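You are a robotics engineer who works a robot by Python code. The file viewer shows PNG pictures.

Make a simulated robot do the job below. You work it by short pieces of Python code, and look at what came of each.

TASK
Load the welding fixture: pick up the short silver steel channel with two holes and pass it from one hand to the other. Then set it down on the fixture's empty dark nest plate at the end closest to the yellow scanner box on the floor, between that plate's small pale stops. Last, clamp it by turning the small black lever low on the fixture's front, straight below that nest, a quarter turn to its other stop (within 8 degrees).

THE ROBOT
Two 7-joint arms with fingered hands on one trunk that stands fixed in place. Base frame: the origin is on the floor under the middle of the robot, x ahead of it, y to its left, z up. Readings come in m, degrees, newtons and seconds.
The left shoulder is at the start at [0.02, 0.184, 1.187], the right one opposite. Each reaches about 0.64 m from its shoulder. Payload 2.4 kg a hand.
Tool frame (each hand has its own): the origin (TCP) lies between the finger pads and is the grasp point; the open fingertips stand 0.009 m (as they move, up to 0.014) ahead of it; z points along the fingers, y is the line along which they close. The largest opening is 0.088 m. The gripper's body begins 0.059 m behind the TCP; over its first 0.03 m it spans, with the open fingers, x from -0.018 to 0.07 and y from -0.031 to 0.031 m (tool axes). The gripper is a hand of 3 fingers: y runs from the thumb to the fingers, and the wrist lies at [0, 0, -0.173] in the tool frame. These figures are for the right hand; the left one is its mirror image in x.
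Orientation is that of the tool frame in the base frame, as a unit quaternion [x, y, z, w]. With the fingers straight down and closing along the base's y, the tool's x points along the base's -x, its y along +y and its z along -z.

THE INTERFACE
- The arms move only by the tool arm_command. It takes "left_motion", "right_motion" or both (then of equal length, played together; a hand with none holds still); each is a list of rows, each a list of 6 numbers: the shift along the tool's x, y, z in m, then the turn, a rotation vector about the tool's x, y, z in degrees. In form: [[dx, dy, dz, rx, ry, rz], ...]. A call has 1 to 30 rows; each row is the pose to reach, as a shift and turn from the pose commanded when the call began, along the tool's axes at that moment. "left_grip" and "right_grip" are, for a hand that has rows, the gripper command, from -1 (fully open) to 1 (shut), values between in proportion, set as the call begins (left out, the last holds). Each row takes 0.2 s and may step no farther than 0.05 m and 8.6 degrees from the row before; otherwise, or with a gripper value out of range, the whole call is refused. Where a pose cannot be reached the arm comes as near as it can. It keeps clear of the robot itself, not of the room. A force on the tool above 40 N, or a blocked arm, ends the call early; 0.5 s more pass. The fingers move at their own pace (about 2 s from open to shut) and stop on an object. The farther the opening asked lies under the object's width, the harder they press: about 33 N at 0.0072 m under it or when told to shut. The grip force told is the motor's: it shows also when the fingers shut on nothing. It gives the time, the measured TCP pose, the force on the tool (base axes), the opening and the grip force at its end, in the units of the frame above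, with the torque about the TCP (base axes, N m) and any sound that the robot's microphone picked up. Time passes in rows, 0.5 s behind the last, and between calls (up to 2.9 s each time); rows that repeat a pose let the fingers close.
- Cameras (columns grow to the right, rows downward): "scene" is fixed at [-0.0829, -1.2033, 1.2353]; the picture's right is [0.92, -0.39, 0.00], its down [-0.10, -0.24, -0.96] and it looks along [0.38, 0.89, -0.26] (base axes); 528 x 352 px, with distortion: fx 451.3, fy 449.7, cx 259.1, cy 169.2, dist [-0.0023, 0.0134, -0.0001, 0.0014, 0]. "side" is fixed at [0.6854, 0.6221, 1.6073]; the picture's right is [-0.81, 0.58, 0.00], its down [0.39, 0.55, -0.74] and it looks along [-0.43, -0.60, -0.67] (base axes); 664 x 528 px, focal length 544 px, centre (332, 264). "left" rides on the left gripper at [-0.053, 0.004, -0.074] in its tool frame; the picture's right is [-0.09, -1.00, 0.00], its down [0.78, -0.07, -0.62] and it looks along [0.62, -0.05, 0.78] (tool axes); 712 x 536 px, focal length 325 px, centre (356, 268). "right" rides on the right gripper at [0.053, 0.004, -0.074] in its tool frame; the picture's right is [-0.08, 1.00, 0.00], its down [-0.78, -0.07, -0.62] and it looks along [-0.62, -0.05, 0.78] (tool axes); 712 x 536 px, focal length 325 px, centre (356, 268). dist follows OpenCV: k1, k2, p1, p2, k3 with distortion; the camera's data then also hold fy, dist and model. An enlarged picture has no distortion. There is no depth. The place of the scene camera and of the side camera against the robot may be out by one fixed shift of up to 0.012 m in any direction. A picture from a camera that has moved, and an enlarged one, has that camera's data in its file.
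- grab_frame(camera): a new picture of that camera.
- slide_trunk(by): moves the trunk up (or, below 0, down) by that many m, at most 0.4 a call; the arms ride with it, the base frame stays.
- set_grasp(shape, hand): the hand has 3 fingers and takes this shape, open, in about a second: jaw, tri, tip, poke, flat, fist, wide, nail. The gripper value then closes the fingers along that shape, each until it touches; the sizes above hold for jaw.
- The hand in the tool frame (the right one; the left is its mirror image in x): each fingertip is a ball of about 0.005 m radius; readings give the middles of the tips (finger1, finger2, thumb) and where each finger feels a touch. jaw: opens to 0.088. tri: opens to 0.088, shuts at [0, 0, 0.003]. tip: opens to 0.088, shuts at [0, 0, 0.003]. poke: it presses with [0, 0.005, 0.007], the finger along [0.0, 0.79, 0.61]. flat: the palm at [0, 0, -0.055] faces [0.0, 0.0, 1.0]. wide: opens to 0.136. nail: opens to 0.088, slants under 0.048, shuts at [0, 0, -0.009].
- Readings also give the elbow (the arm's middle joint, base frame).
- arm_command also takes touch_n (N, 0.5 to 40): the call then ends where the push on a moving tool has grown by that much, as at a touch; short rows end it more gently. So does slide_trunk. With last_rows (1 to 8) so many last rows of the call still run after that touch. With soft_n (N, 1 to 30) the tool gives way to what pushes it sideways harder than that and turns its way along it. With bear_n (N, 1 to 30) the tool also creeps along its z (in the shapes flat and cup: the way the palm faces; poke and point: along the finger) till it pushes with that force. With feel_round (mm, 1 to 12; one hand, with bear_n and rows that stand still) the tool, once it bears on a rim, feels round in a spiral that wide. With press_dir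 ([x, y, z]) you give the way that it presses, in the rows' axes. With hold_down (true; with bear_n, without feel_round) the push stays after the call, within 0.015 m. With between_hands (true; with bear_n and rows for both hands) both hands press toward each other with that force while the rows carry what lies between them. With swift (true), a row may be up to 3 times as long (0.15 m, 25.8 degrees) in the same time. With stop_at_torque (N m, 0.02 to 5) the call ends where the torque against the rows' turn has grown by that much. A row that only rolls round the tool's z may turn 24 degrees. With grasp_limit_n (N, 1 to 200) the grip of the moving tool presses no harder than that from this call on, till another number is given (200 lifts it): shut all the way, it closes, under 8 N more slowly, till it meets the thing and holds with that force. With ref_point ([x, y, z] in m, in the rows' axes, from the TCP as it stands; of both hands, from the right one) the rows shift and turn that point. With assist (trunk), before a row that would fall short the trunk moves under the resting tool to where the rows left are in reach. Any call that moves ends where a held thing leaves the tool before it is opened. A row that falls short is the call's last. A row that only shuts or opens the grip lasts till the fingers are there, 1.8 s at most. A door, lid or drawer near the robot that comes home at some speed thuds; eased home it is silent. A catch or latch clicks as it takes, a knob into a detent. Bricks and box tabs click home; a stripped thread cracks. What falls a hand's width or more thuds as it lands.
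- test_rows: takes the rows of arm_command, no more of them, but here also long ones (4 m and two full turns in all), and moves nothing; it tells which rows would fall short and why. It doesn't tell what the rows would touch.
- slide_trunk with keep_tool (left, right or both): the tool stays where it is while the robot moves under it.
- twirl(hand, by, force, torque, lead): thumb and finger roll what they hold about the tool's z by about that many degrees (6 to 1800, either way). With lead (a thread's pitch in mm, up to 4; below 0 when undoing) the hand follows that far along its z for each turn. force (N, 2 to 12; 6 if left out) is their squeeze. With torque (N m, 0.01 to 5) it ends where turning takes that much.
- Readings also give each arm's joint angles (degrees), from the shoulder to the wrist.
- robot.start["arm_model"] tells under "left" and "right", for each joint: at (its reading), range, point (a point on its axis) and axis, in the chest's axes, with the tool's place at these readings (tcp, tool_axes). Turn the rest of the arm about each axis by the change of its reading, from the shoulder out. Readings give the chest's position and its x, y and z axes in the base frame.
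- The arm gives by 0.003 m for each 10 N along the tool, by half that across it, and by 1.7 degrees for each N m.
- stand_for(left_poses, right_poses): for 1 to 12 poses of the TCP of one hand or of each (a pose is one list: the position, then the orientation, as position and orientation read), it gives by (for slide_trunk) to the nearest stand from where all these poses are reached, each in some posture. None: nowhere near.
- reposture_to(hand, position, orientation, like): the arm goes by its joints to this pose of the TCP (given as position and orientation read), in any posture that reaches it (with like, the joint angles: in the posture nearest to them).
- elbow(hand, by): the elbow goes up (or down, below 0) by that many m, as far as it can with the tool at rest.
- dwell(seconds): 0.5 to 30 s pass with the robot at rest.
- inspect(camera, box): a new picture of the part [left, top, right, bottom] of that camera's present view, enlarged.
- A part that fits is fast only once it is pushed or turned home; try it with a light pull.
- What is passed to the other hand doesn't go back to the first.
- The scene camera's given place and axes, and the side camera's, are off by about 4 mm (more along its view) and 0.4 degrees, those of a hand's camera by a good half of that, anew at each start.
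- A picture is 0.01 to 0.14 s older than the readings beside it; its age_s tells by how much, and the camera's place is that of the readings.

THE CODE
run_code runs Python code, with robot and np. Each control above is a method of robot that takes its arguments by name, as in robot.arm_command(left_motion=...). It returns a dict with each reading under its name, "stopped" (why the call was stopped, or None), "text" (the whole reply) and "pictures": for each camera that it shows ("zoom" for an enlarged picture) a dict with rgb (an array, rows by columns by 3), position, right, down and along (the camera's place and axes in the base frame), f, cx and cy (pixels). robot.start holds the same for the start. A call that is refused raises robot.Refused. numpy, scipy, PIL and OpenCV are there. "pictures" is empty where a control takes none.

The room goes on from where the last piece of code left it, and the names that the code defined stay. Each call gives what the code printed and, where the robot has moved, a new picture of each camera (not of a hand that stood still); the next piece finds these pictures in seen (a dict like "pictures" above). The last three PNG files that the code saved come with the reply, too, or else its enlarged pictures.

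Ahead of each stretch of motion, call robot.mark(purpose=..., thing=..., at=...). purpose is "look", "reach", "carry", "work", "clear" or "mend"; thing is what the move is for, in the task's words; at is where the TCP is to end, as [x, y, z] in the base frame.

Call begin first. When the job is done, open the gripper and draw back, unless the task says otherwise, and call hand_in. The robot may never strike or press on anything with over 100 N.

Request:
begin()

```text
The code runs in /workdir/runs/start0.
clock: 0.0
left_position: [0.2581, 0.3341, 1.2852]
left_orientation: [0.0, 1.0, 0.0, 0.0]
left_contact_force: [-0.5, 0.1, 0.0]
left_moment: [0.0, 0.02, -0.02]
left_finger_gap: 0.0878
left_grasp_force: 0.0
left_shape: jaw
left_fingertips: [[-0.0082, 0.048, 0.0033], [0.0078, 0.0486, 0.0026], [0.0, -0.0503, 0.0033]]
left_joint angles: [157.9, -9.4, -60.2, 77.4, 24.0, -98.3, 36.1]
left_elbow: [0.1246, 0.1684, 1.4019]
right_position: [0.2941, -0.2036, 1.1877]
right_orientation: [-0.001, 1.0, 0.0, 0.0]
right_contact_force: [-0.3, -0.2, 0.2]
right_moment: [0.01, -0.01, -0.02]
right_finger_gap: 0.0881
right_grasp_force: 0.1
right_shape: jaw
right_fingertips: [[0.0078, 0.0485, 0.0038], [-0.0084, 0.0488, 0.0038], [0.0002, -0.051, 0.0032]]
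right_joint angles: [169.5, 23.5, 16.5, 104.1, -26.5, -73.6, -68.6]
right_elbow: [0.0852, -0.2748, 1.3973]
trunk travel left (down, up): [-0.4, 0.43]
chest position: [0.001, -0.0001, 1.1867]
chest axes: [[1.0, 0.0004, -0.0002], [-0.0004, 1.0, 0.0], [0.0002, 0.0, 1.0]]
at 0 s; pictures: scene, right, left, side
```

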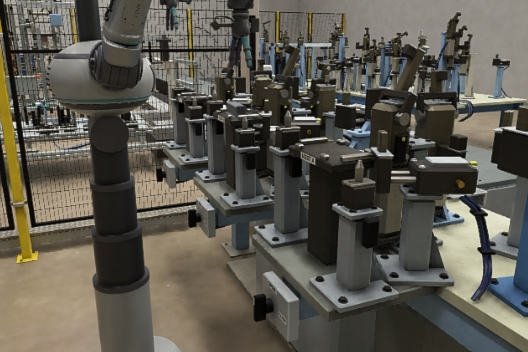

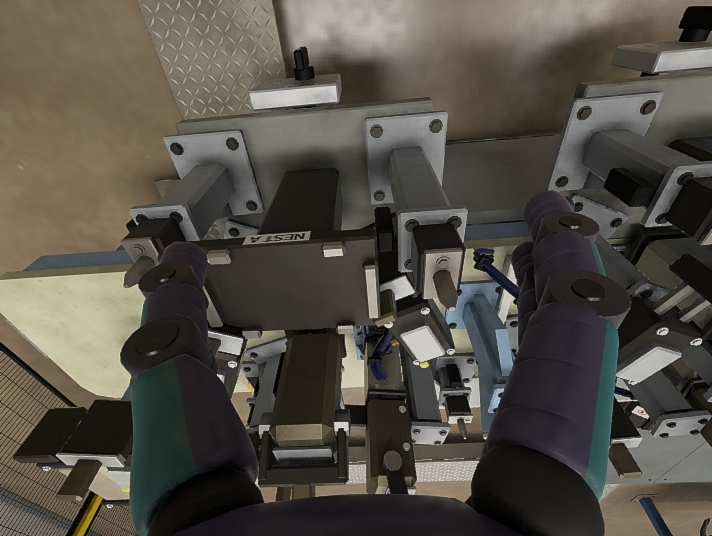

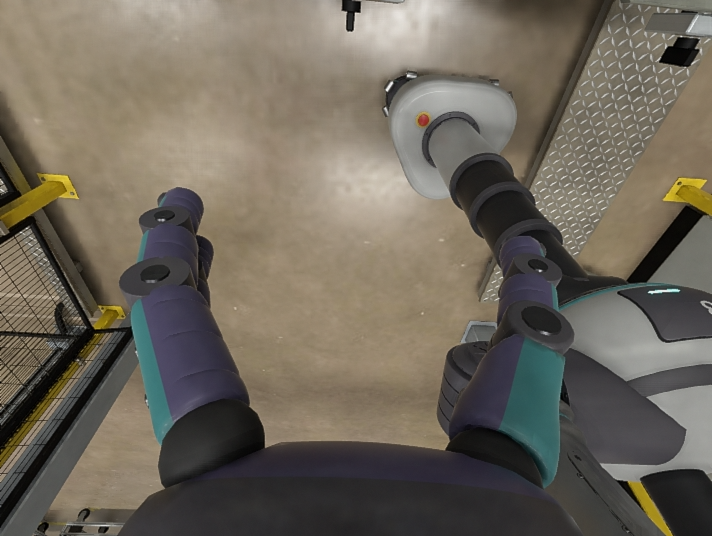

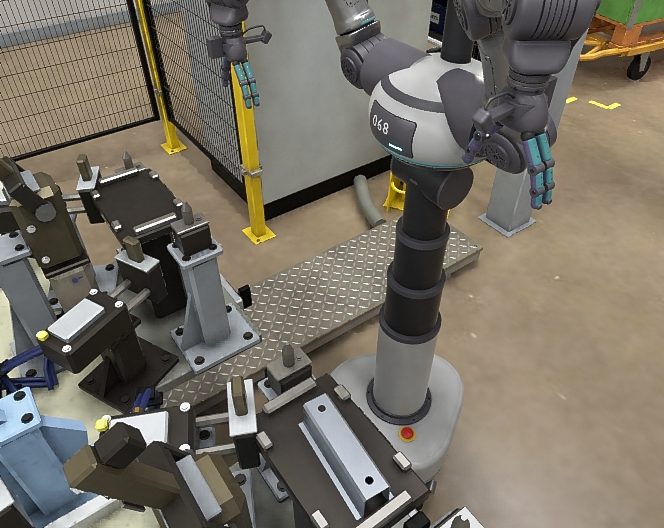

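```python
import numpy as np, json
from PIL import Image
print(robot.start.keys())
for k,v in robot.start['pictures'].items():
    print(k, {a:(b if a!='rgb' else b.shape) for a,b in v.items()})
print(json.dumps(robot.start['arm_model'], default=str))
def save(p,name,scale=1):
    im=Image.fromarray(np.asarray(p['rgb']).astype(np.uint8))
    if scale!=1: im=im.resize((int(im.width*scale),int(im.height*scale)),Image.LANCZOS)
    im.save(name)
S0=robot.start['pictures']
save(S0['scene'],'scene.png',2.5); save(S0['side'],'side.png',2); save(S0['right'],'right.png',2)
```

```text
dict_keys(['stopped', 'text', 'clock', 'left_position', 'left_orientation', 'left_contact_force', 'left_moment', 'left_finger_gap', 'left_grasp_force', 'left_shape', 'left_fingertips', 'left_joint angles', 'left_elbow', 'right_position', 'right_orientation', 'right_contact_force', 'right_moment', 'right_finger_gap', 'right_grasp_force', 'right_shape', 'right_fingertips', 'right_joint angles', 'right_elbow', 'trunk travel left (down, up)', 'chest position', 'chest axes', 'pictures', 'arm_model'])
scene {'position': array([-0.0829, -1.2033,  1.2353]), 'right': array([ 0.9201, -0.3917,  0.    ]), 'down': array([-0.103 , -0.242 , -0.9648]), 'along': array([ 0.3779,  0.8877, -0.263 ]), 'f': 451.3, 'cx': 259.1, 'cy': 169.2, 'fy': 449.7, 'dist': array([-0.0023,  0.0134, -0.0001,  0.0014,  0.    ]), 'model': 'radial', 'age_s': 0.018, 'rgb': (352, 528, 3)}
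right {'position': array([ 0.2399, -0.1987,  1.2613]), 'right': array([8.180e-02, 9.966e-01, 2.000e-04]), 'down': array([ 0.7806, -0.0641,  0.6218]), 'along': array([ 0.6196, -0.0507, -0.7833]), 'f': 324.7, 'cx': 356.0, 'cy': 268.0, 'age_s': 0.019, 'rgb': (536, 712, 3)}
left {'position': array([0.31  , 0.34  , 1.3616]), 'right': array([ 8.540e-02, -9.963e-01,  2.000e-04]), 'down': array([-0.781 , -0.0668,  0.621 ]), 'along': array([-0.6186, -0.0532, -0.7839]), 'f': 324.7, 'cx': 356.0, 'cy': 268.0, 'age_s': 0.042, 'rgb': (536, 712, 3)}
side {'position': array([0.6854, 0.6221, 1.6073]), 'right': array([-0.8135,  0.5816,  0.    ]), 'down': array([ 0.3912,  0.5471, -0.74  ]), 'along': array([-0.4304, -0.602 , -0.6726]), 'f': 543.5, 'cx': 332.0, 'cy': 264.0, 'age_s': 0.034, 'rgb': (528, 664, 3)}
{"left": {"at": [157.88, -9.38, -60.2, 77.4, 24.01, -98.29, 36.08], "range": [[-66.0, 170.0], [-23.0, 147.0], [-147.0, 147.0], [2.0, 144.0], [-164.0, 164.0], [-115.0, 115.0], [-172.0, 172.0]], "point": [[0.0198, 0.1232, 0.0002], [0.0198, 0.1843, 0.0002], [0.0464, 0.1726, 0.0658], [0.1221, 0.1678, 0.2174], [0.1698, 0.2152, 0.2513], [0.2572, 0.3353, 0.2731], [0.2573, 0.3353, 0.2181]], "axis": [[0.0, -1.0, 0.0], [-0.9265, 0.0, 0.3764], [-0.3713, 0.163, -0.9141], [-0.7734, 0.4904, 0.4017], [-0.5823, -0.8, -0.1447], [0.8084, -0.5887, 0.001], [-0.0012, 0.0001, 1.0]], "slides": [false, false, false, false, false, false, false], "tcp": [0.2574, 0.3353, 0.1], "tool_axes": [[-1.0, -0.0003, -0.0012], [-0.0003, 1.0, -0.0001], [0.0012, -0.0001, -1.0]]}, "right": {"at": [169.46, 23.48, 16.54, 104.15, -26.48, -73.6, -68.57], "range": [[-66.0, 170.0], [-23.0, 147.0], [-147.0, 147.0], [2.0, 144.0], [-164.0, 164.0], [-115.0, 115.0], [-172.0, 172.0]], "point": [[0.0198, -0.1232, 0.0002], [0.0198, -0.1843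, 0.0002], [0.0318, -0.2129, 0.0649], [0.0851, -0.2728, 0.2143], [0.1586, -0.2565, 0.2168], [0.2927, -0.2038, 0.1745], [0.2927, -0.2038, 0.1195]], "axis": [[0.0, -1.0, 0.0], [0.9832, 0.0, -0.1828], [0.1676, -0.3984, 0.9017], [-0.2101, 0.8792, 0.4275], [0.893, 0.3505, -0.2821], [0.3654, -0.9308, 0.0002], [0.0002, -0.0001, -1.0]], "slides": [false, false, false, false, false, false, false], "tcp": [0.2928, -0.2038, 0.0014], "tool_axes": [[-1.0, -0.0002, -0.0002], [-0.0002, 1.0, -0.0001], [0.0002, -0.0001, -1.0]]}}
at 0 s; pictures: scene.png, side.png, right.png
```

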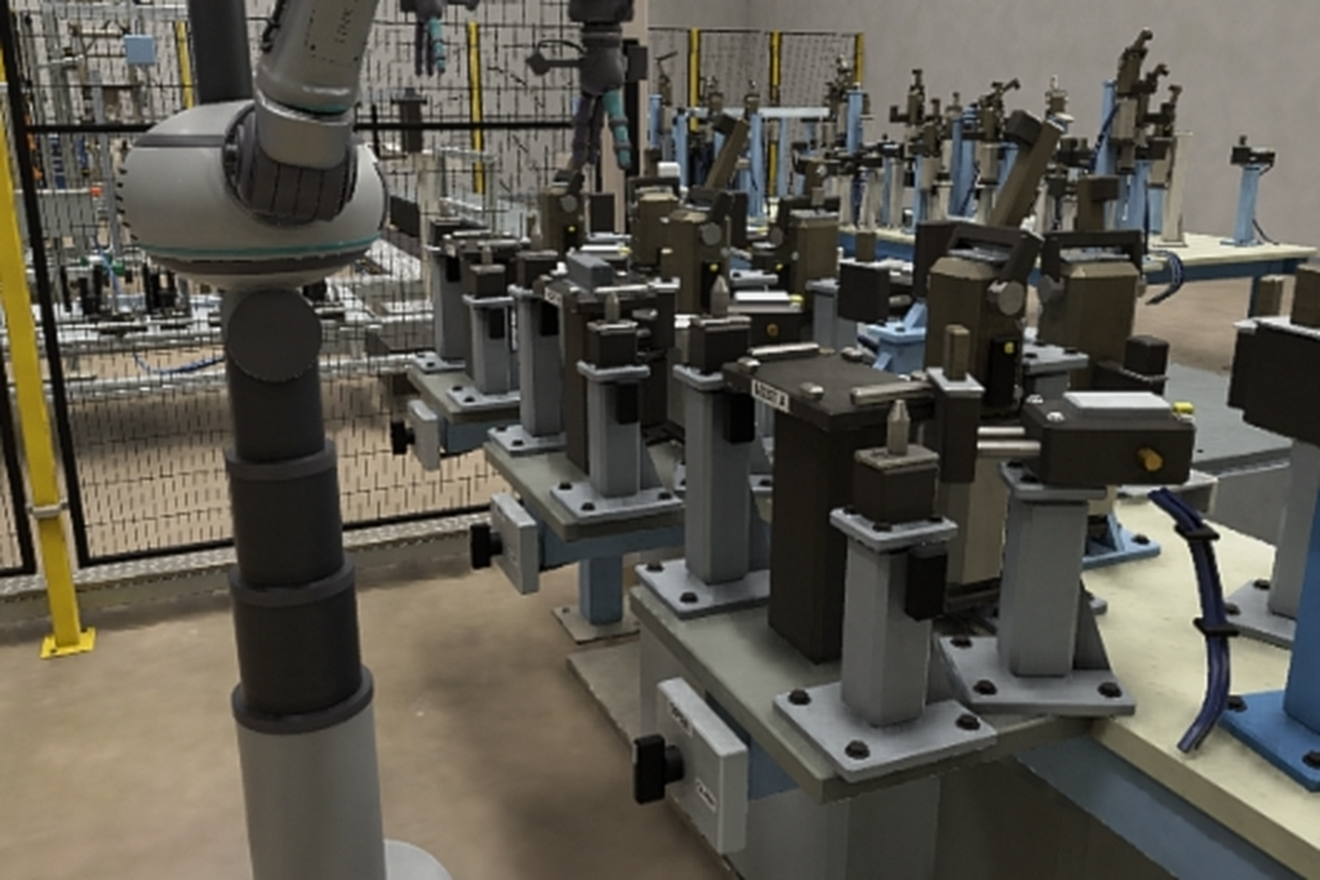

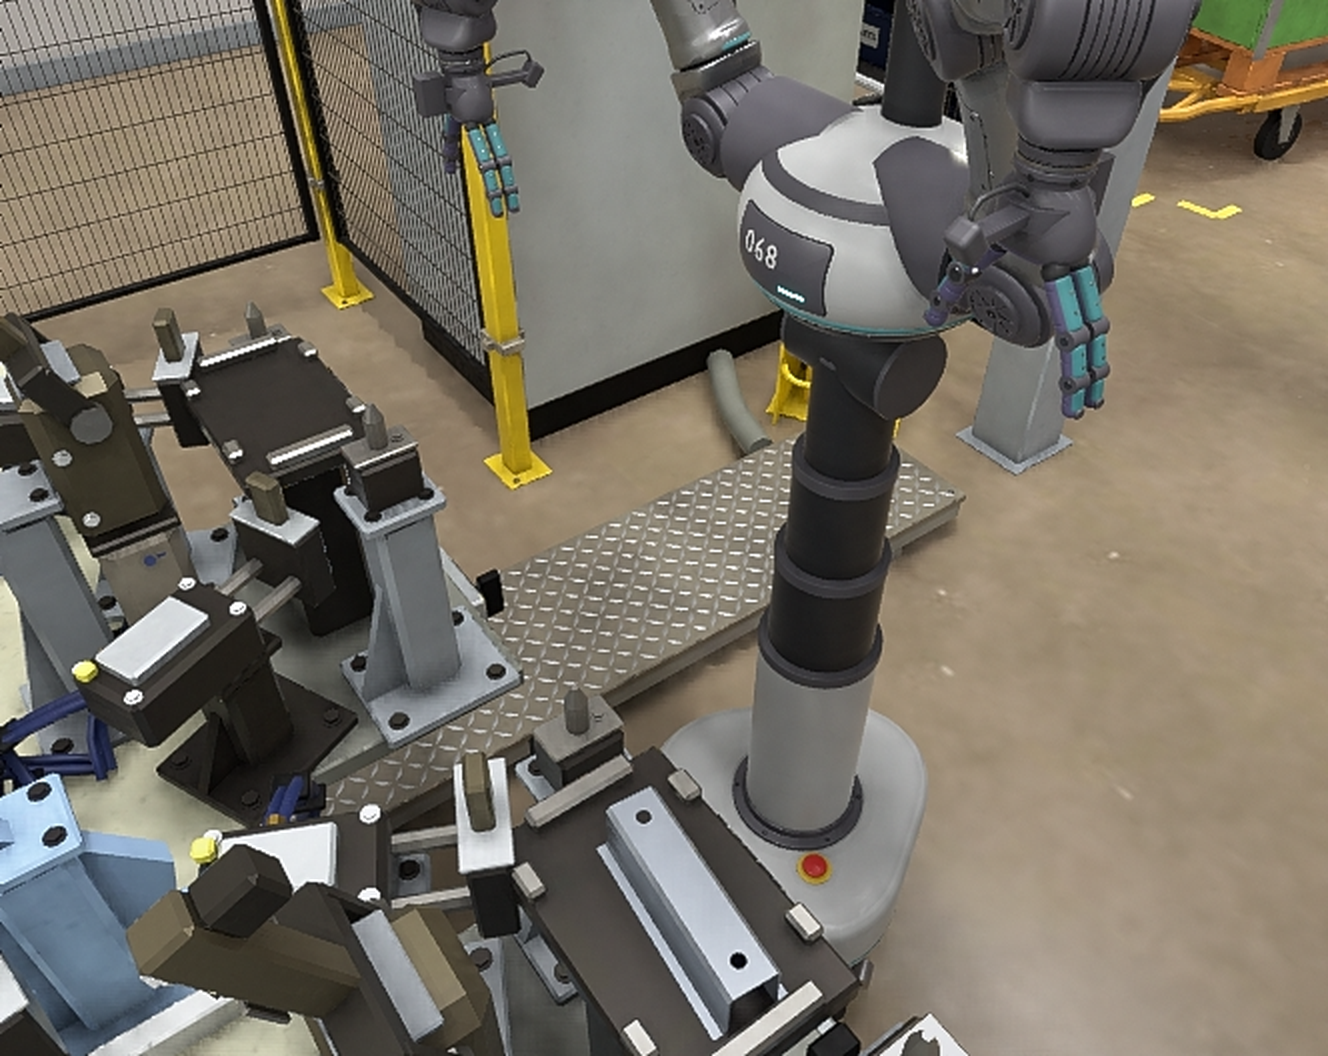

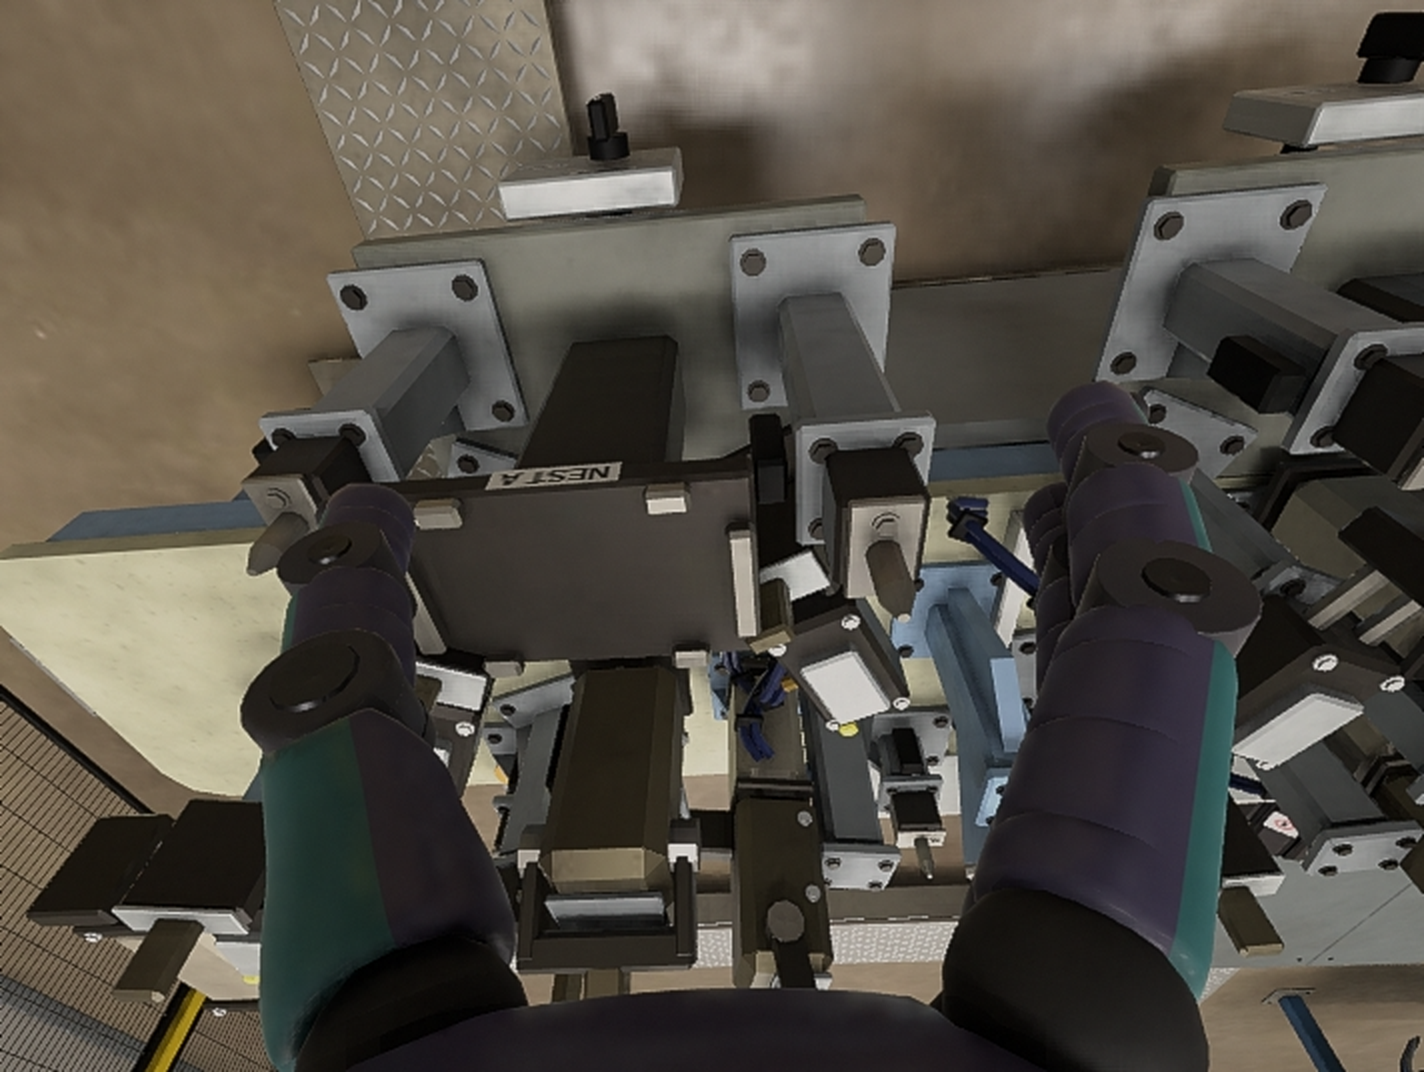

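```python
Z={}
def zoom(cam,box,name):
    r=robot.inspect(camera=cam,box=box)
    p=r['pictures']['zoom']; Z[name]=p
    save(p,name+'.png')
    print(name,{a:(b if a!='rgb' else b.shape) for a,b in p.items()})
    return p
zoom('side',[350,150,460,240],'z_box')
zoom('side',[240,360,450,528],'z_chan')
zoom('scene',[240,250,330,352],'z_lever')
```

```text
z_box {'position': array([0.6854, 0.6221, 1.6073]), 'right': array([-0.8135,  0.5816,  0.    ]), 'down': array([ 0.3912,  0.5471, -0.74  ]), 'along': array([-0.4304, -0.602 , -0.6726]), 'f': 3188.7, 'cx': -96.3, 'cy': 668.8, 'age_s': 0.034, 'rgb': (528, 664, 3)}
z_chan {'position': array([0.6854, 0.6221, 1.6073]), 'right': array([-0.8135,  0.5816,  0.    ]), 'down': array([ 0.3912,  0.5471, -0.74  ]), 'along': array([-0.4304, -0.602 , -0.6726]), 'f': 1708.2, 'cx': 291.1, 'cy': -301.7, 'age_s': 0.034, 'rgb': (528, 664, 3)}
z_lever {'position': array([-0.0829, -1.2033,  1.2353]), 'right': array([ 0.9201, -0.3917,  0.    ]), 'down': array([-0.103 , -0.242 , -0.9648]), 'along': array([ 0.3779,  0.8877, -0.263 ]), 'f': 1560.6, 'cx': 174.6, 'cy': -280.3, 'age_s': 0.018, 'rgb': (354, 528, 3)}
at 0 s; pictures: z_box.png, z_chan.png, z_lever.png
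```

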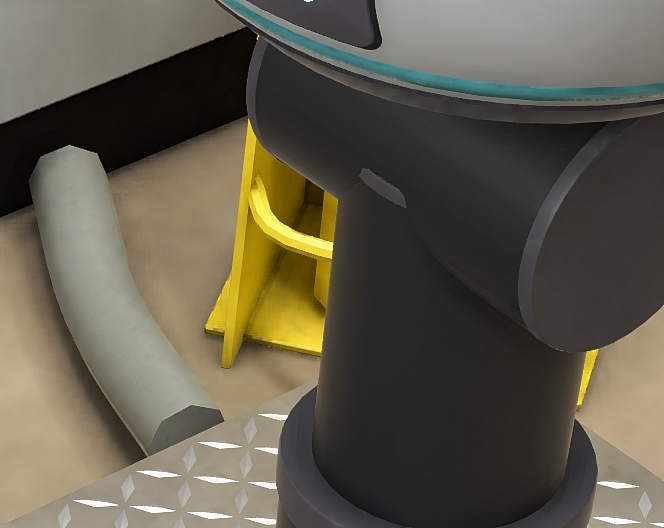

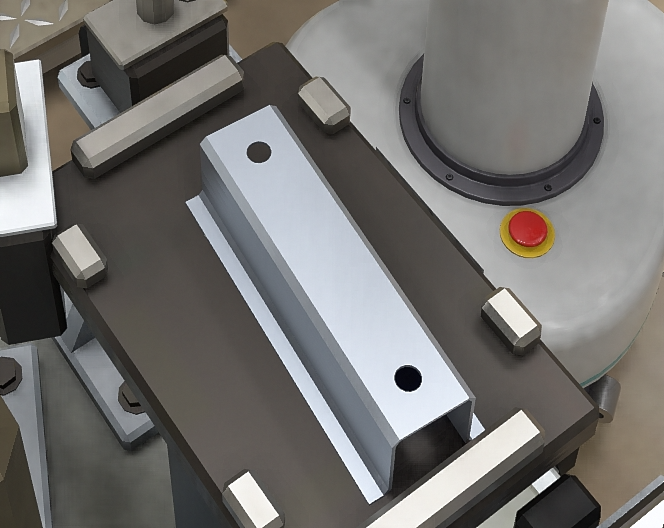

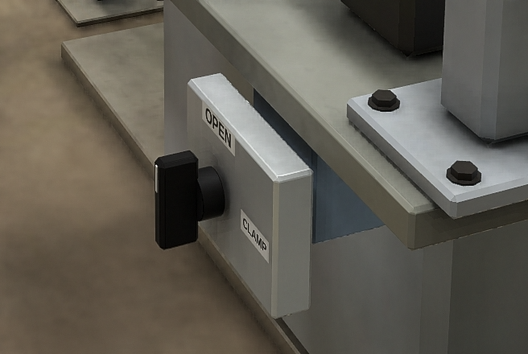

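```python
zoom('scene',[205,85,285,138],'s_chan')
zoom('scene',[280,120,400,200],'s_nestA')
zoom('side',[70,140,230,268],'d_nestA')
```

```text
s_chan {'position': array([-0.0829, -1.2033,  1.2353]), 'right': array([ 0.9201, -0.3917,  0.    ]), 'down': array([-0.103 , -0.242 , -0.9648]), 'along': array([ 0.3779,  0.8877, -0.263 ]), 'f': 2974.7, 'cx': 357.0, 'cy': 558.7, 'age_s': 0.018, 'rgb': (354, 528, 3)}
s_nestA {'position': array([-0.0829, -1.2033,  1.2353]), 'right': array([ 0.9201, -0.3917,  0.    ]), 'down': array([-0.103 , -0.242 , -0.9648]), 'along': array([ 0.3779,  0.8877, -0.263 ]), 'f': 1988.0, 'cx': -92.1, 'cy': 217.8, 'age_s': 0.018, 'rgb': (354, 528, 3)}
d_nestA {'position': array([0.6854, 0.6221, 1.6073]), 'right': array([-0.8135,  0.5816,  0.    ]), 'down': array([ 0.3912,  0.5471, -0.74  ]), 'along': array([-0.4304, -0.602 , -0.6726]), 'f': 2242.1, 'cx': 1082.8, 'cy': 511.5, 'age_s': 0.034, 'rgb': (528, 664, 3)}
at 0 s; pictures: s_chan.png, s_nestA.png, d_nestA.png
```

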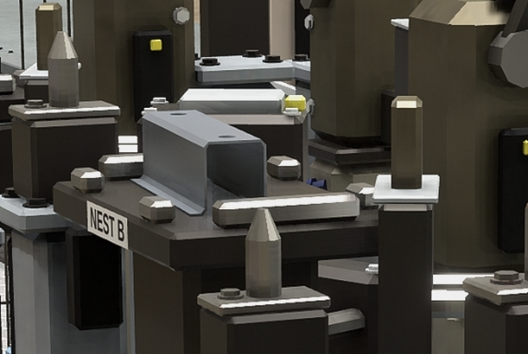

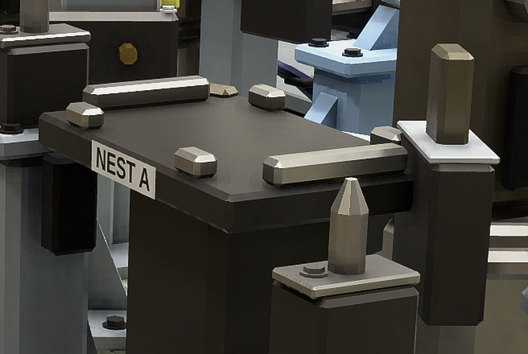

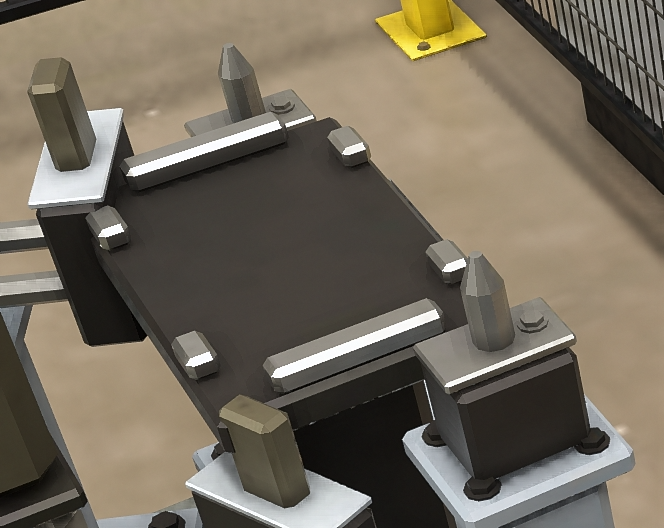

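```python
zoom('right',[170,200,410,380],'r_nestA')
zoom('right',[240,30,360,120],'r_lever')
zoom('side',[200,260,280,324],'d_lever')
```

```text
r_nestA {'position': array([ 0.2399, -0.1987,  1.2613]), 'right': array([8.180e-02, 9.966e-01, 2.000e-04]), 'down': array([ 0.7806, -0.0641,  0.6218]), 'along': array([ 0.6196, -0.0507, -0.7833]), 'f': 963.1, 'cx': 551.8, 'cy': 202.7, 'age_s': 0.019, 'rgb': (536, 712, 3)}
r_lever {'position': array([ 0.2399, -0.1987,  1.2613]), 'right': array([8.180e-02, 9.966e-01, 2.000e-04]), 'down': array([ 0.7806, -0.0641,  0.6218]), 'along': array([ 0.6196, -0.0507, -0.7833]), 'f': 1926.3, 'cx': 688.3, 'cy': 1413.1, 'age_s': 0.019, 'rgb': (536, 712, 3)}
d_lever {'position': array([0.6854, 0.6221, 1.6073]), 'right': array([-0.8135,  0.5816,  0.    ]), 'down': array([ 0.3912,  0.5471, -0.74  ]), 'along': array([-0.4304, -0.602 , -0.6726]), 'f': 4484.1, 'cx': 1091.0, 'cy': 33.0, 'age_s': 0.034, 'rgb': (528, 664, 3)}
at 0 s; pictures: r_nestA.png, r_lever.png, d_lever.png
```

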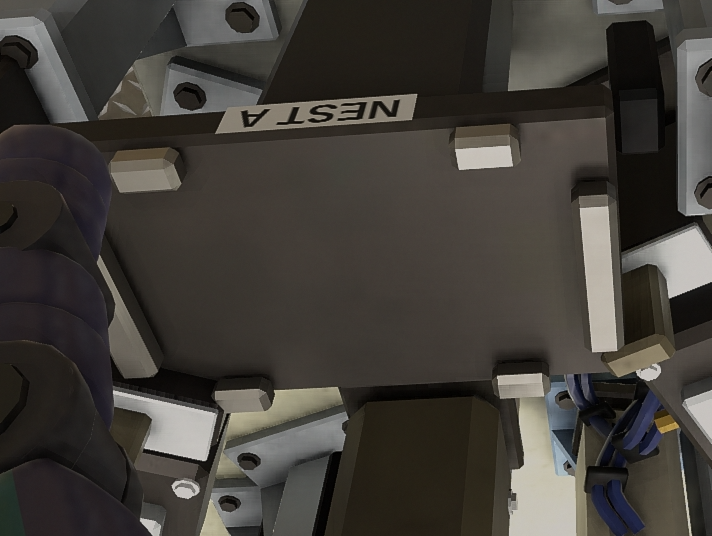

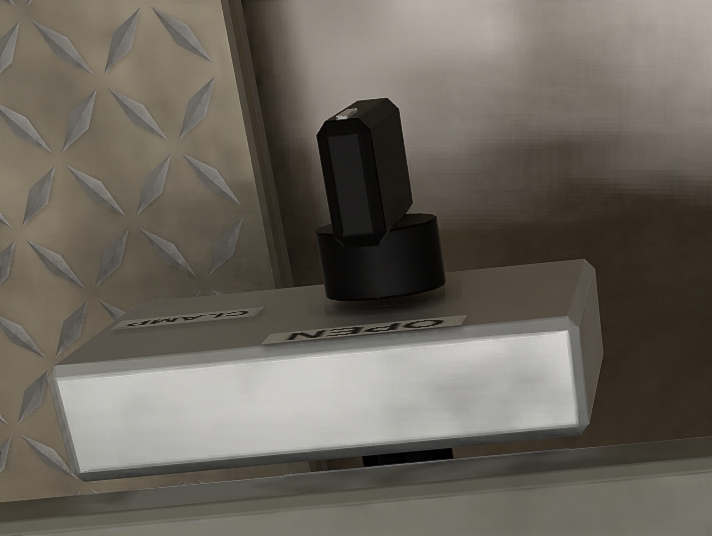

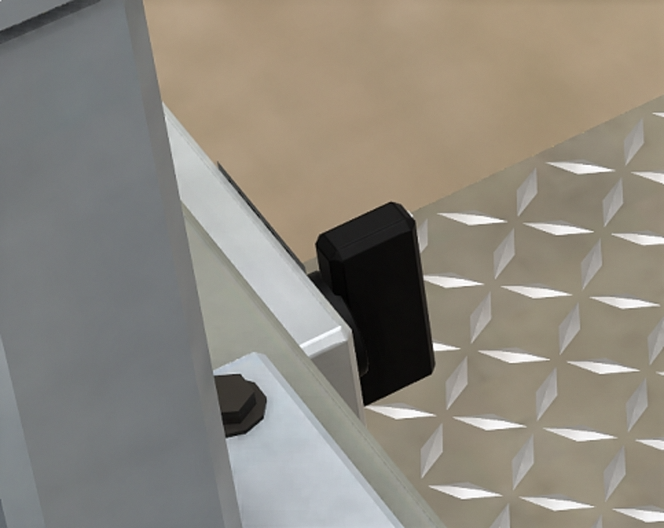

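```python
def ray(p,u,v):
    fy=p.get('fy',p['f'])
    d=np.array(p['along'])+np.array(p['right'])*(u-p['cx'])/p['f']+np.array(p['down'])*(v-p['cy'])/fy
    return np.array(p['position'],float), d/np.linalg.norm(d)
def tri(*obs):
    A=np.zeros((3,3));b=np.zeros(3);rs=[]
    for n,u,v in obs:
        o,d=ray(Z[n] if isinstance(n,str) else n,u,v); M=np.eye(3)-np.outer(d,d);A+=M;b+=M@o;rs.append((o,M))
    x=np.linalg.solve(A,b)
    return x.round(4),[round(float(np.linalg.norm(M@(x-o)))*1000,1) for o,M in rs]
def onz(n,u,v,z):
    o,d=ray(Z[n] if isinstance(n,str) else n,u,v); return (o+d*(z-o[2])/d[2]).round(4)
def proj(n,X):
    p=Z[n] if isinstance(n,str) else n
    r=np.array(X)-p['position']; z=r@p['along']
    return np.array([p['cx']+p['f']*(r@p['right'])/z, p['cy']+p.get('fy',p['f'])*(r@p['down'])/z]).round(1)
print('stop front left(+y)',tri(('s_nestA',85,107),('d_nestA',446,256),('r_nestA',484,157)))
print('stop front right(-y)',tri(('s_nestA',195,152),('d_nestA',349,140),('r_nestA',143,180)))
print('stop back +y',tri(('s_nestA',266,89),('d_nestA',195,348),('r_nestA',521,385)))
print('stop back -y',tri(('s_nestA',387,131),('d_nestA',107,221),('r_nestA',241,402)))
print('bar +y',tri(('s_nestA',146,83),('d_nestA',354,337),('r_nestA',599,277)))
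print('pin +y tip',tri(('d_nestA',475,255),(S0['right'],452,307),(S0['scene'],288,110)))
print('pin -y tip',tri(('d_nestA',229,47),(S0['right'],126,285),('s_nestA',351,179)))
print('hole near(-y)',tri(('z_chan',259,152),('s_chan',226,136)))
print('hole far(+y)',tri(('z_chan',408,378),('s_chan',179,114)))
print('pinB -y tip',tri((S0['side'],287.5,345),('s_chan',262,209)))
print('lever top',tri(('z_lever',176,155),('r_lever',350,183),('d_lever',365,227)))
print('yellow box',onz('z_box',230,365,0))
```

```text
stop front left(+y) (array([ 0.4322, -0.2377,  0.9987]), [5.1, 1.0, 4.9])
stop front right(-y) (array([ 0.4318, -0.3564,  0.9988]), [5.2, 0.9, 4.6])
stop back +y (array([ 0.5507, -0.2376,  0.9983]), [6.2, 0.7, 5.7])
stop back -y (array([ 0.5506, -0.3563,  0.9984]), [5.1, 0.8, 5.0])
bar +y (array([ 0.4909, -0.202 ,  1.0002]), [6.2, 0.8, 6.0])
pin +y tip (array([ 0.4509, -0.1337,  1.0677]), [0.9, 6.6, 6.8])
pin -y tip (array([ 0.4516, -0.462 ,  1.0065]), [0.5, 5.8, 5.6])
hole near(-y) (array([0.4822, 0.3122, 1.0327]), [2.7, 2.7])
hole far(+y) (array([0.4922, 0.4166, 1.0329]), [3.1, 3.1])
pinB -y tip (array([0.4552, 0.189 , 1.0114]), [2.4, 2.4])
lever top (array([ 0.3002, -0.2959,  0.6461]), [4.1, 4.7, 0.8])
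yellow box [-0.7853 -0.9652  0.    ]
at 0 s; pictures: none, as the robot has not moved
```

```python
from scipy.spatial.transform import Rotation as R
st=robot.start
def tips(st,h):
    Rm=R.from_quat(st[h+'_orientation']).as_matrix()
    return np.array(st[h+'_position'])+np.array(st[h+'_fingertips'])@Rm.T
from PIL import ImageDraw
def mark(n,pts,name=None,r=4):
    p=Z[n] if isinstance(n,str) else n
    im=Image.fromarray(np.asarray(p['rgb']).astype(np.uint8)); d=ImageDraw.Draw(im)
    for X in pts:
        u,v=proj(p,X); d.line([u-r,v,u+r,v],fill=(255,0,0)); d.line([u,v-r,u,v+r],fill=(255,0,0))
    im.save((name or n)+'.png')
zoom('side',[200,50,290,122],'d_rtips'); zoom('side',[450,110,580,214],'d_ltips'); zoom('scene',[150,0,270,80],'s_tips')
TR=tips(st,'right');TL=tips(st,'left')
for n in ['d_rtips','d_ltips','s_tips']:
    mark(n,list(TR)+list(TL)); print(n,[proj(n,X) for X in list(TR)+list(TL)])
```

```text
d_rtips {'position': array([0.6854, 0.6221, 1.6073]), 'right': array([-0.8135,  0.5816,  0.    ]), 'down': array([ 0.3912,  0.5471, -0.74  ]), 'along': array([-0.4304, -0.602 , -0.6726]), 'f': 3985.9, 'cx': 970.0, 'cy': 1569.3, 'age_s': 0.034, 'rgb': (528, 664, 3)}
d_ltips {'position': array([0.6854, 0.6221, 1.6073]), 'right': array([-0.8135,  0.5816,  0.    ]), 'down': array([ 0.3912,  0.5471, -0.74  ]), 'along': array([-0.4304, -0.602 , -0.6726]), 'f': 2759.5, 'cx': -597.1, 'cy': 781.8, 'age_s': 0.034, 'rgb': (528, 664, 3)}
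s_tips {'position': array([-0.0829, -1.2033,  1.2353]), 'right': array([ 0.9201, -0.3917,  0.    ]), 'down': array([-0.103 , -0.242 , -0.9648]), 'along': array([ 0.3779,  0.8877, -0.263 ]), 'f': 1982.5, 'cx': 480.0, 'cy': 746.6, 'age_s': 0.018, 'rgb': (354, 528, 3)}
d_rtips [array([421.2, 413.5]), array([360.5, 432.8]), array([191.7, 269.1]), array([2446.1, 1170.1]), array([2526.7, 1127.7]), array([1961.5,  836.8])]
d_ltips [array([-977. ,  -18.4]), array([-1019.1,    -5. ]), array([-1136. ,  -118.4]), array([424.8, 505.4]), array([480.6, 476.1]), array([ 89.3, 274.7])]
s_tips [array([350.2, 303.6]), array([377.8, 303.1]), array([430.7, 310.8]), array([ 90.9, 143.4]), array([ 70. , 142.3]), array([109.2, 139.5])]
at 0 s; pictures: d_rtips.png, d_ltips.png, s_tips.png
```

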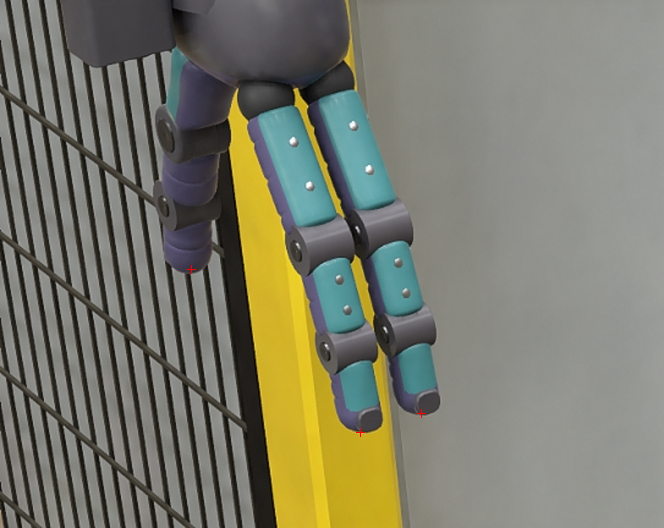

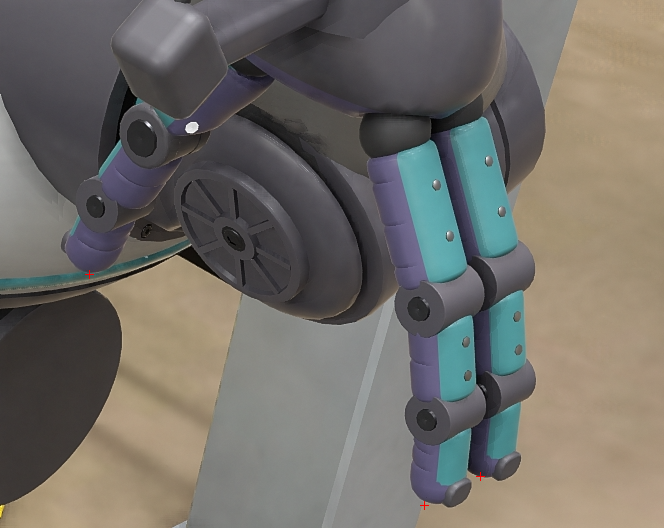

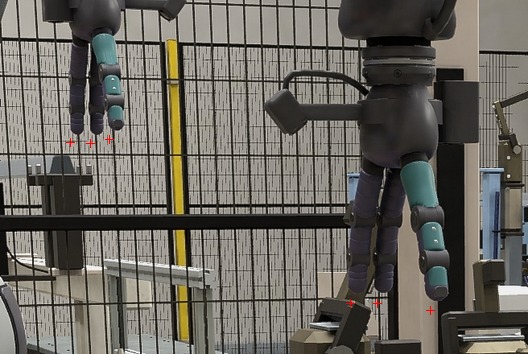

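```python
from scipy.optimize import least_squares
Z['side0']=S0['side'];Z['scene0']=S0['scene'];Z['right0']=S0['right'];Z['left0']=S0['left']
def camof(n):
    p=np.array(Z[n]['position'])
    if np.allclose(p,S0['side']['position']): return 'side'
    if np.allclose(p,S0['scene']['position']): return 'scene'
    return Z[n].get('cam','right')
known=[('d_rtips',417,392,TR[0]),('d_rtips',359,409,TR[1]),('d_rtips',187,250,TR[2]),
('d_ltips',437,480,TL[0]),('d_ltips',492,455,TL[1]),('d_ltips',90,248,TL[2]),
('s_tips',357,284,TR[0]),('s_tips',384,283,TR[1]),('s_tips',437,290,TR[2]),('s_tips',96,128,TL[0]),('s_tips',77,127,TL[1]),('s_tips',116,124,TL[2])]
PT={'A_fl':[('s_nestA',85,107),('d_nestA',446,256),('r_nestA',484,157)],
'A_fr':[('s_nestA',195,152),('d_nestA',349,140),('r_nestA',143,180)],
'A_bl':[('s_nestA',266,89),('d_nestA',195,348),('r_nestA',521,385)],
'A_br':[('s_nestA',387,131),('d_nestA',107,221),('r_nestA',241,402)],
'A_barL':[('s_nestA',146,83),('d_nestA',354,337),('r_nestA',599,277)],
'A_barR':[('s_nestA',335,153),('d_nestA',203,144)],
'pinL':[('d_nestA',475,255),('right0',452,307),('scene0',288,110)],
'pinR':[('d_nestA',229,47),('right0',126,285),('s_nestA',351,179)],
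'hole1':[('z_chan',259,152),('s_chan',226,136)],
'hole2':[('z_chan',408,378),('s_chan',179,114)],
'lever':[('z_lever',176,155),('r_lever',350,183),('d_lever',365,227)],
}
CAMS=['side','scene','right','left']
def corr(n,x):
    p=dict(Z[n]);c=camof(n);i=CAMS.index(c)
    t=x[3+6*i:6+6*i];w=x[6+6*i:9+6*i]
    B=np.array([p['right'],p['down'],p['along']]).T
    p['position']=np.array(p['position'])+B@t+(x[:3] if i<2 else 0)
    B2=B@R.from_rotvec(w).as_matrix()
    p['right'],p['down'],p['along']=B2.T
    return p
def rr(p,u,v,X):
    o,d=ray(p,u,v); e=X-o; e=e-d*(e@d); return e
def BA():
    names=list(PT)
    x0=np.r_[np.zeros(27),np.concatenate([tri(*PT[k])[0] for k in names])]
    def f(x):
        r=[x[:3]/0.007]
        for i in range(4):
            s=1 if i<2 else 0.55
            r+= [x[3+6*i:6+6*i]/(np.array([.0025,.0025,.004])*s), x[6+6*i:9+6*i]/(np.radians(0.27)*s)]
        C={n:corr(n,x) for n in Z}
        for n,u,v,X in known: r.append(rr(C[n],u,v,X)/0.0015)
        for j,k in enumerate(names):
            for n,u,v in PT[k]: r.append(rr(C[n],u,v,x[27+3*j:30+3*j])/(0.0015 if n.endswith('0') else 0.0007))
        return np.concatenate(r)
    s=least_squares(f,x0,x_scale=0.003)
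    return s.x[:27],{k:s.x[27+3*j:30+3*j] for j,k in enumerate(names)},s.cost
XC,P,cost=BA()
print(cost,XC[:3].round(4));print(XC[3:].reshape(4,6).round(4))
for k in P: print(k,P[k].round(4))
def C(n): return corr(n,XC)
def tric(*obs): return tri(*[(C(n),u,v) for n,u,v in obs])
```

```text
8.114208020910285 [ 0.0008 -0.0005 -0.0062]
[[-0.0004 -0.     -0.0001  0.0007  0.0016  0.0012]
 [-0.0003  0.0008  0.0007 -0.003  -0.0042  0.0011]
 [-0.0004  0.0004  0.0023 -0.0011 -0.0008 -0.0004]
 [-0.      0.      0.     -0.      0.     -0.    ]]
A_fl [ 0.4316 -0.2381  0.9921]
A_fr [ 0.4311 -0.3573  0.9925]
A_bl [ 0.5498 -0.2377  0.9923]
A_br [ 0.5496 -0.3565  0.9927]
A_barL [ 0.4902 -0.2021  0.9938]
A_barR [ 0.491  -0.3927  0.994 ]
pinL [ 0.4507 -0.1336  1.0615]
pinR [ 0.4508 -0.4628  1.0008]
hole1 [0.4777 0.3093 1.021 ]
hole2 [0.4877 0.4146 1.0208]
lever [ 0.2988 -0.2976  0.6379]
at 0 s; pictures: none, as the robot has not moved
```

```python
c=C('z_chan')
for nm,(u,v) in dict(t1=(209,136),t2=(272,105),t3=(467,398),t4=(400,437)).items(): print(nm,onz(c,u,v,1.021))
print('flange front -y',tric(('z_chan',186,202),('s_chan',277,199)))
print('top front -y',tric(('z_chan',272,105),('s_chan',212,143)))
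print('top back -y',tric(('z_chan',209,136),('s_chan',260,140)))
for z in (0.984,0.986,0.988):
    print(z,[onz(c,u,v,z) for u,v in [(186,202),(370,503),(485,432)]], [onz(C('s_chan'),u,v,z) for u,v in [(191,216),(131,180)]])
print('A corner front -y',tric(('s_nestA',229,197),('d_nestA',333,119)))
print('A corner front +y',tric(('s_nestA',42,113),('r_nestA',607,117)))
print('B stops',tric(('z_chan',322,97),('s_chan',157,199)),tric(('z_chan',512,313),('s_chan',87,170)),tric(('z_chan',250,500),('s_chan',0,0))[0]*0,tric(('z_chan',76,248),('s_chan',365,186)))
print('B bar',tric(('z_chan',157,110),('s_chan',287,200)))
zoom('side',[285,380,355,436],'z_c1');zoom('side',[335,465,405,521],'z_c2');zoom('scene',[220,96,266,126],'s_c1')
```

```text
t1 [0.4897 0.2918 1.021 ]
t2 [0.4612 0.2945 1.021 ]
t3 [0.4753 0.4324 1.021 ]
t4 [0.5028 0.4295 1.021 ]
flange front -y (array([0.5019, 0.2935, 0.9875]), [1.1, 1.1])
top front -y (array([0.4622, 0.2937, 1.0201]), [1.4, 1.4])
top back -y (array([0.4899, 0.2914, 1.0204]), [0.4, 0.4])
0.984 [array([0.5019, 0.2913, 0.984 ]), array([0.5143, 0.4296, 0.984 ]), array([0.4647, 0.434 , 0.984 ])] [array([0.4456, 0.278 , 0.984 ]), array([0.4592, 0.4178, 0.984 ])]
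0.986 [array([0.5025, 0.2923, 0.986 ]), array([0.5149, 0.4302, 0.986 ]), array([0.4655, 0.4346, 0.986 ])] [array([0.4412, 0.2659, 0.986 ]), array([0.4548, 0.4045, 0.986 ])]
0.988 [array([0.5031, 0.2934, 0.988 ]), array([0.5155, 0.4308, 0.988 ]), array([0.4662, 0.4352, 0.988 ])] [array([0.4369, 0.2537, 0.988 ]), array([0.4504, 0.3912, 0.988 ])]
A corner front -y (array([ 0.4247, -0.4005,  0.9799]), [0.4, 0.4])
A corner front +y (array([ 0.4264, -0.1954,  0.9805]), [0.4, 0.4])
B stops (array([0.4304, 0.2877, 0.9926]), [0.3, 0.3]) (array([0.4298, 0.4078, 0.9927]), [0.0, 0.0]) [0. 0. 0.] (array([0.5503, 0.2878, 0.9925]), [0.2, 0.2])
B bar (array([0.4907, 0.2529, 0.9932]), [0.2, 0.2])
z_c1 {'position': array([0.6854, 0.6221, 1.6073]), 'right': array([-0.8135,  0.5816,  0.    ]), 'down': array([ 0.3912,  0.5471, -0.74  ]), 'along': array([-0.4304, -0.602 , -0.6726]), 'f': 5124.7, 'cx': 445.1, 'cy': -1093.7, 'age_s': 0.034, 'rgb': (528, 664, 3)}
z_c2 {'position': array([0.6854, 0.6221, 1.6073]), 'right': array([-0.8135,  0.5816,  0.    ]), 'down': array([ 0.3912,  0.5471, -0.74  ]), 'along': array([-0.4304, -0.602 , -0.6726]), 'f': 5124.7, 'cx': -26.3, 'cy': -1895.1, 'age_s': 0.034, 'rgb': (528, 664, 3)}
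s_c1 {'position': array([-0.0829, -1.2033,  1.2353]), 'right': array([ 0.9201, -0.3917,  0.    ]), 'down': array([-0.103 , -0.242 , -0.9648]), 'along': array([ 0.3779,  0.8877, -0.263 ]), 'f': 5184.1, 'cx': 448.9, 'cy': 848.1, 'age_s': 0.018, 'rgb': (354, 528, 3)}
at 0 s; pictures: z_c1.png, z_c2.png, s_c1.png
```

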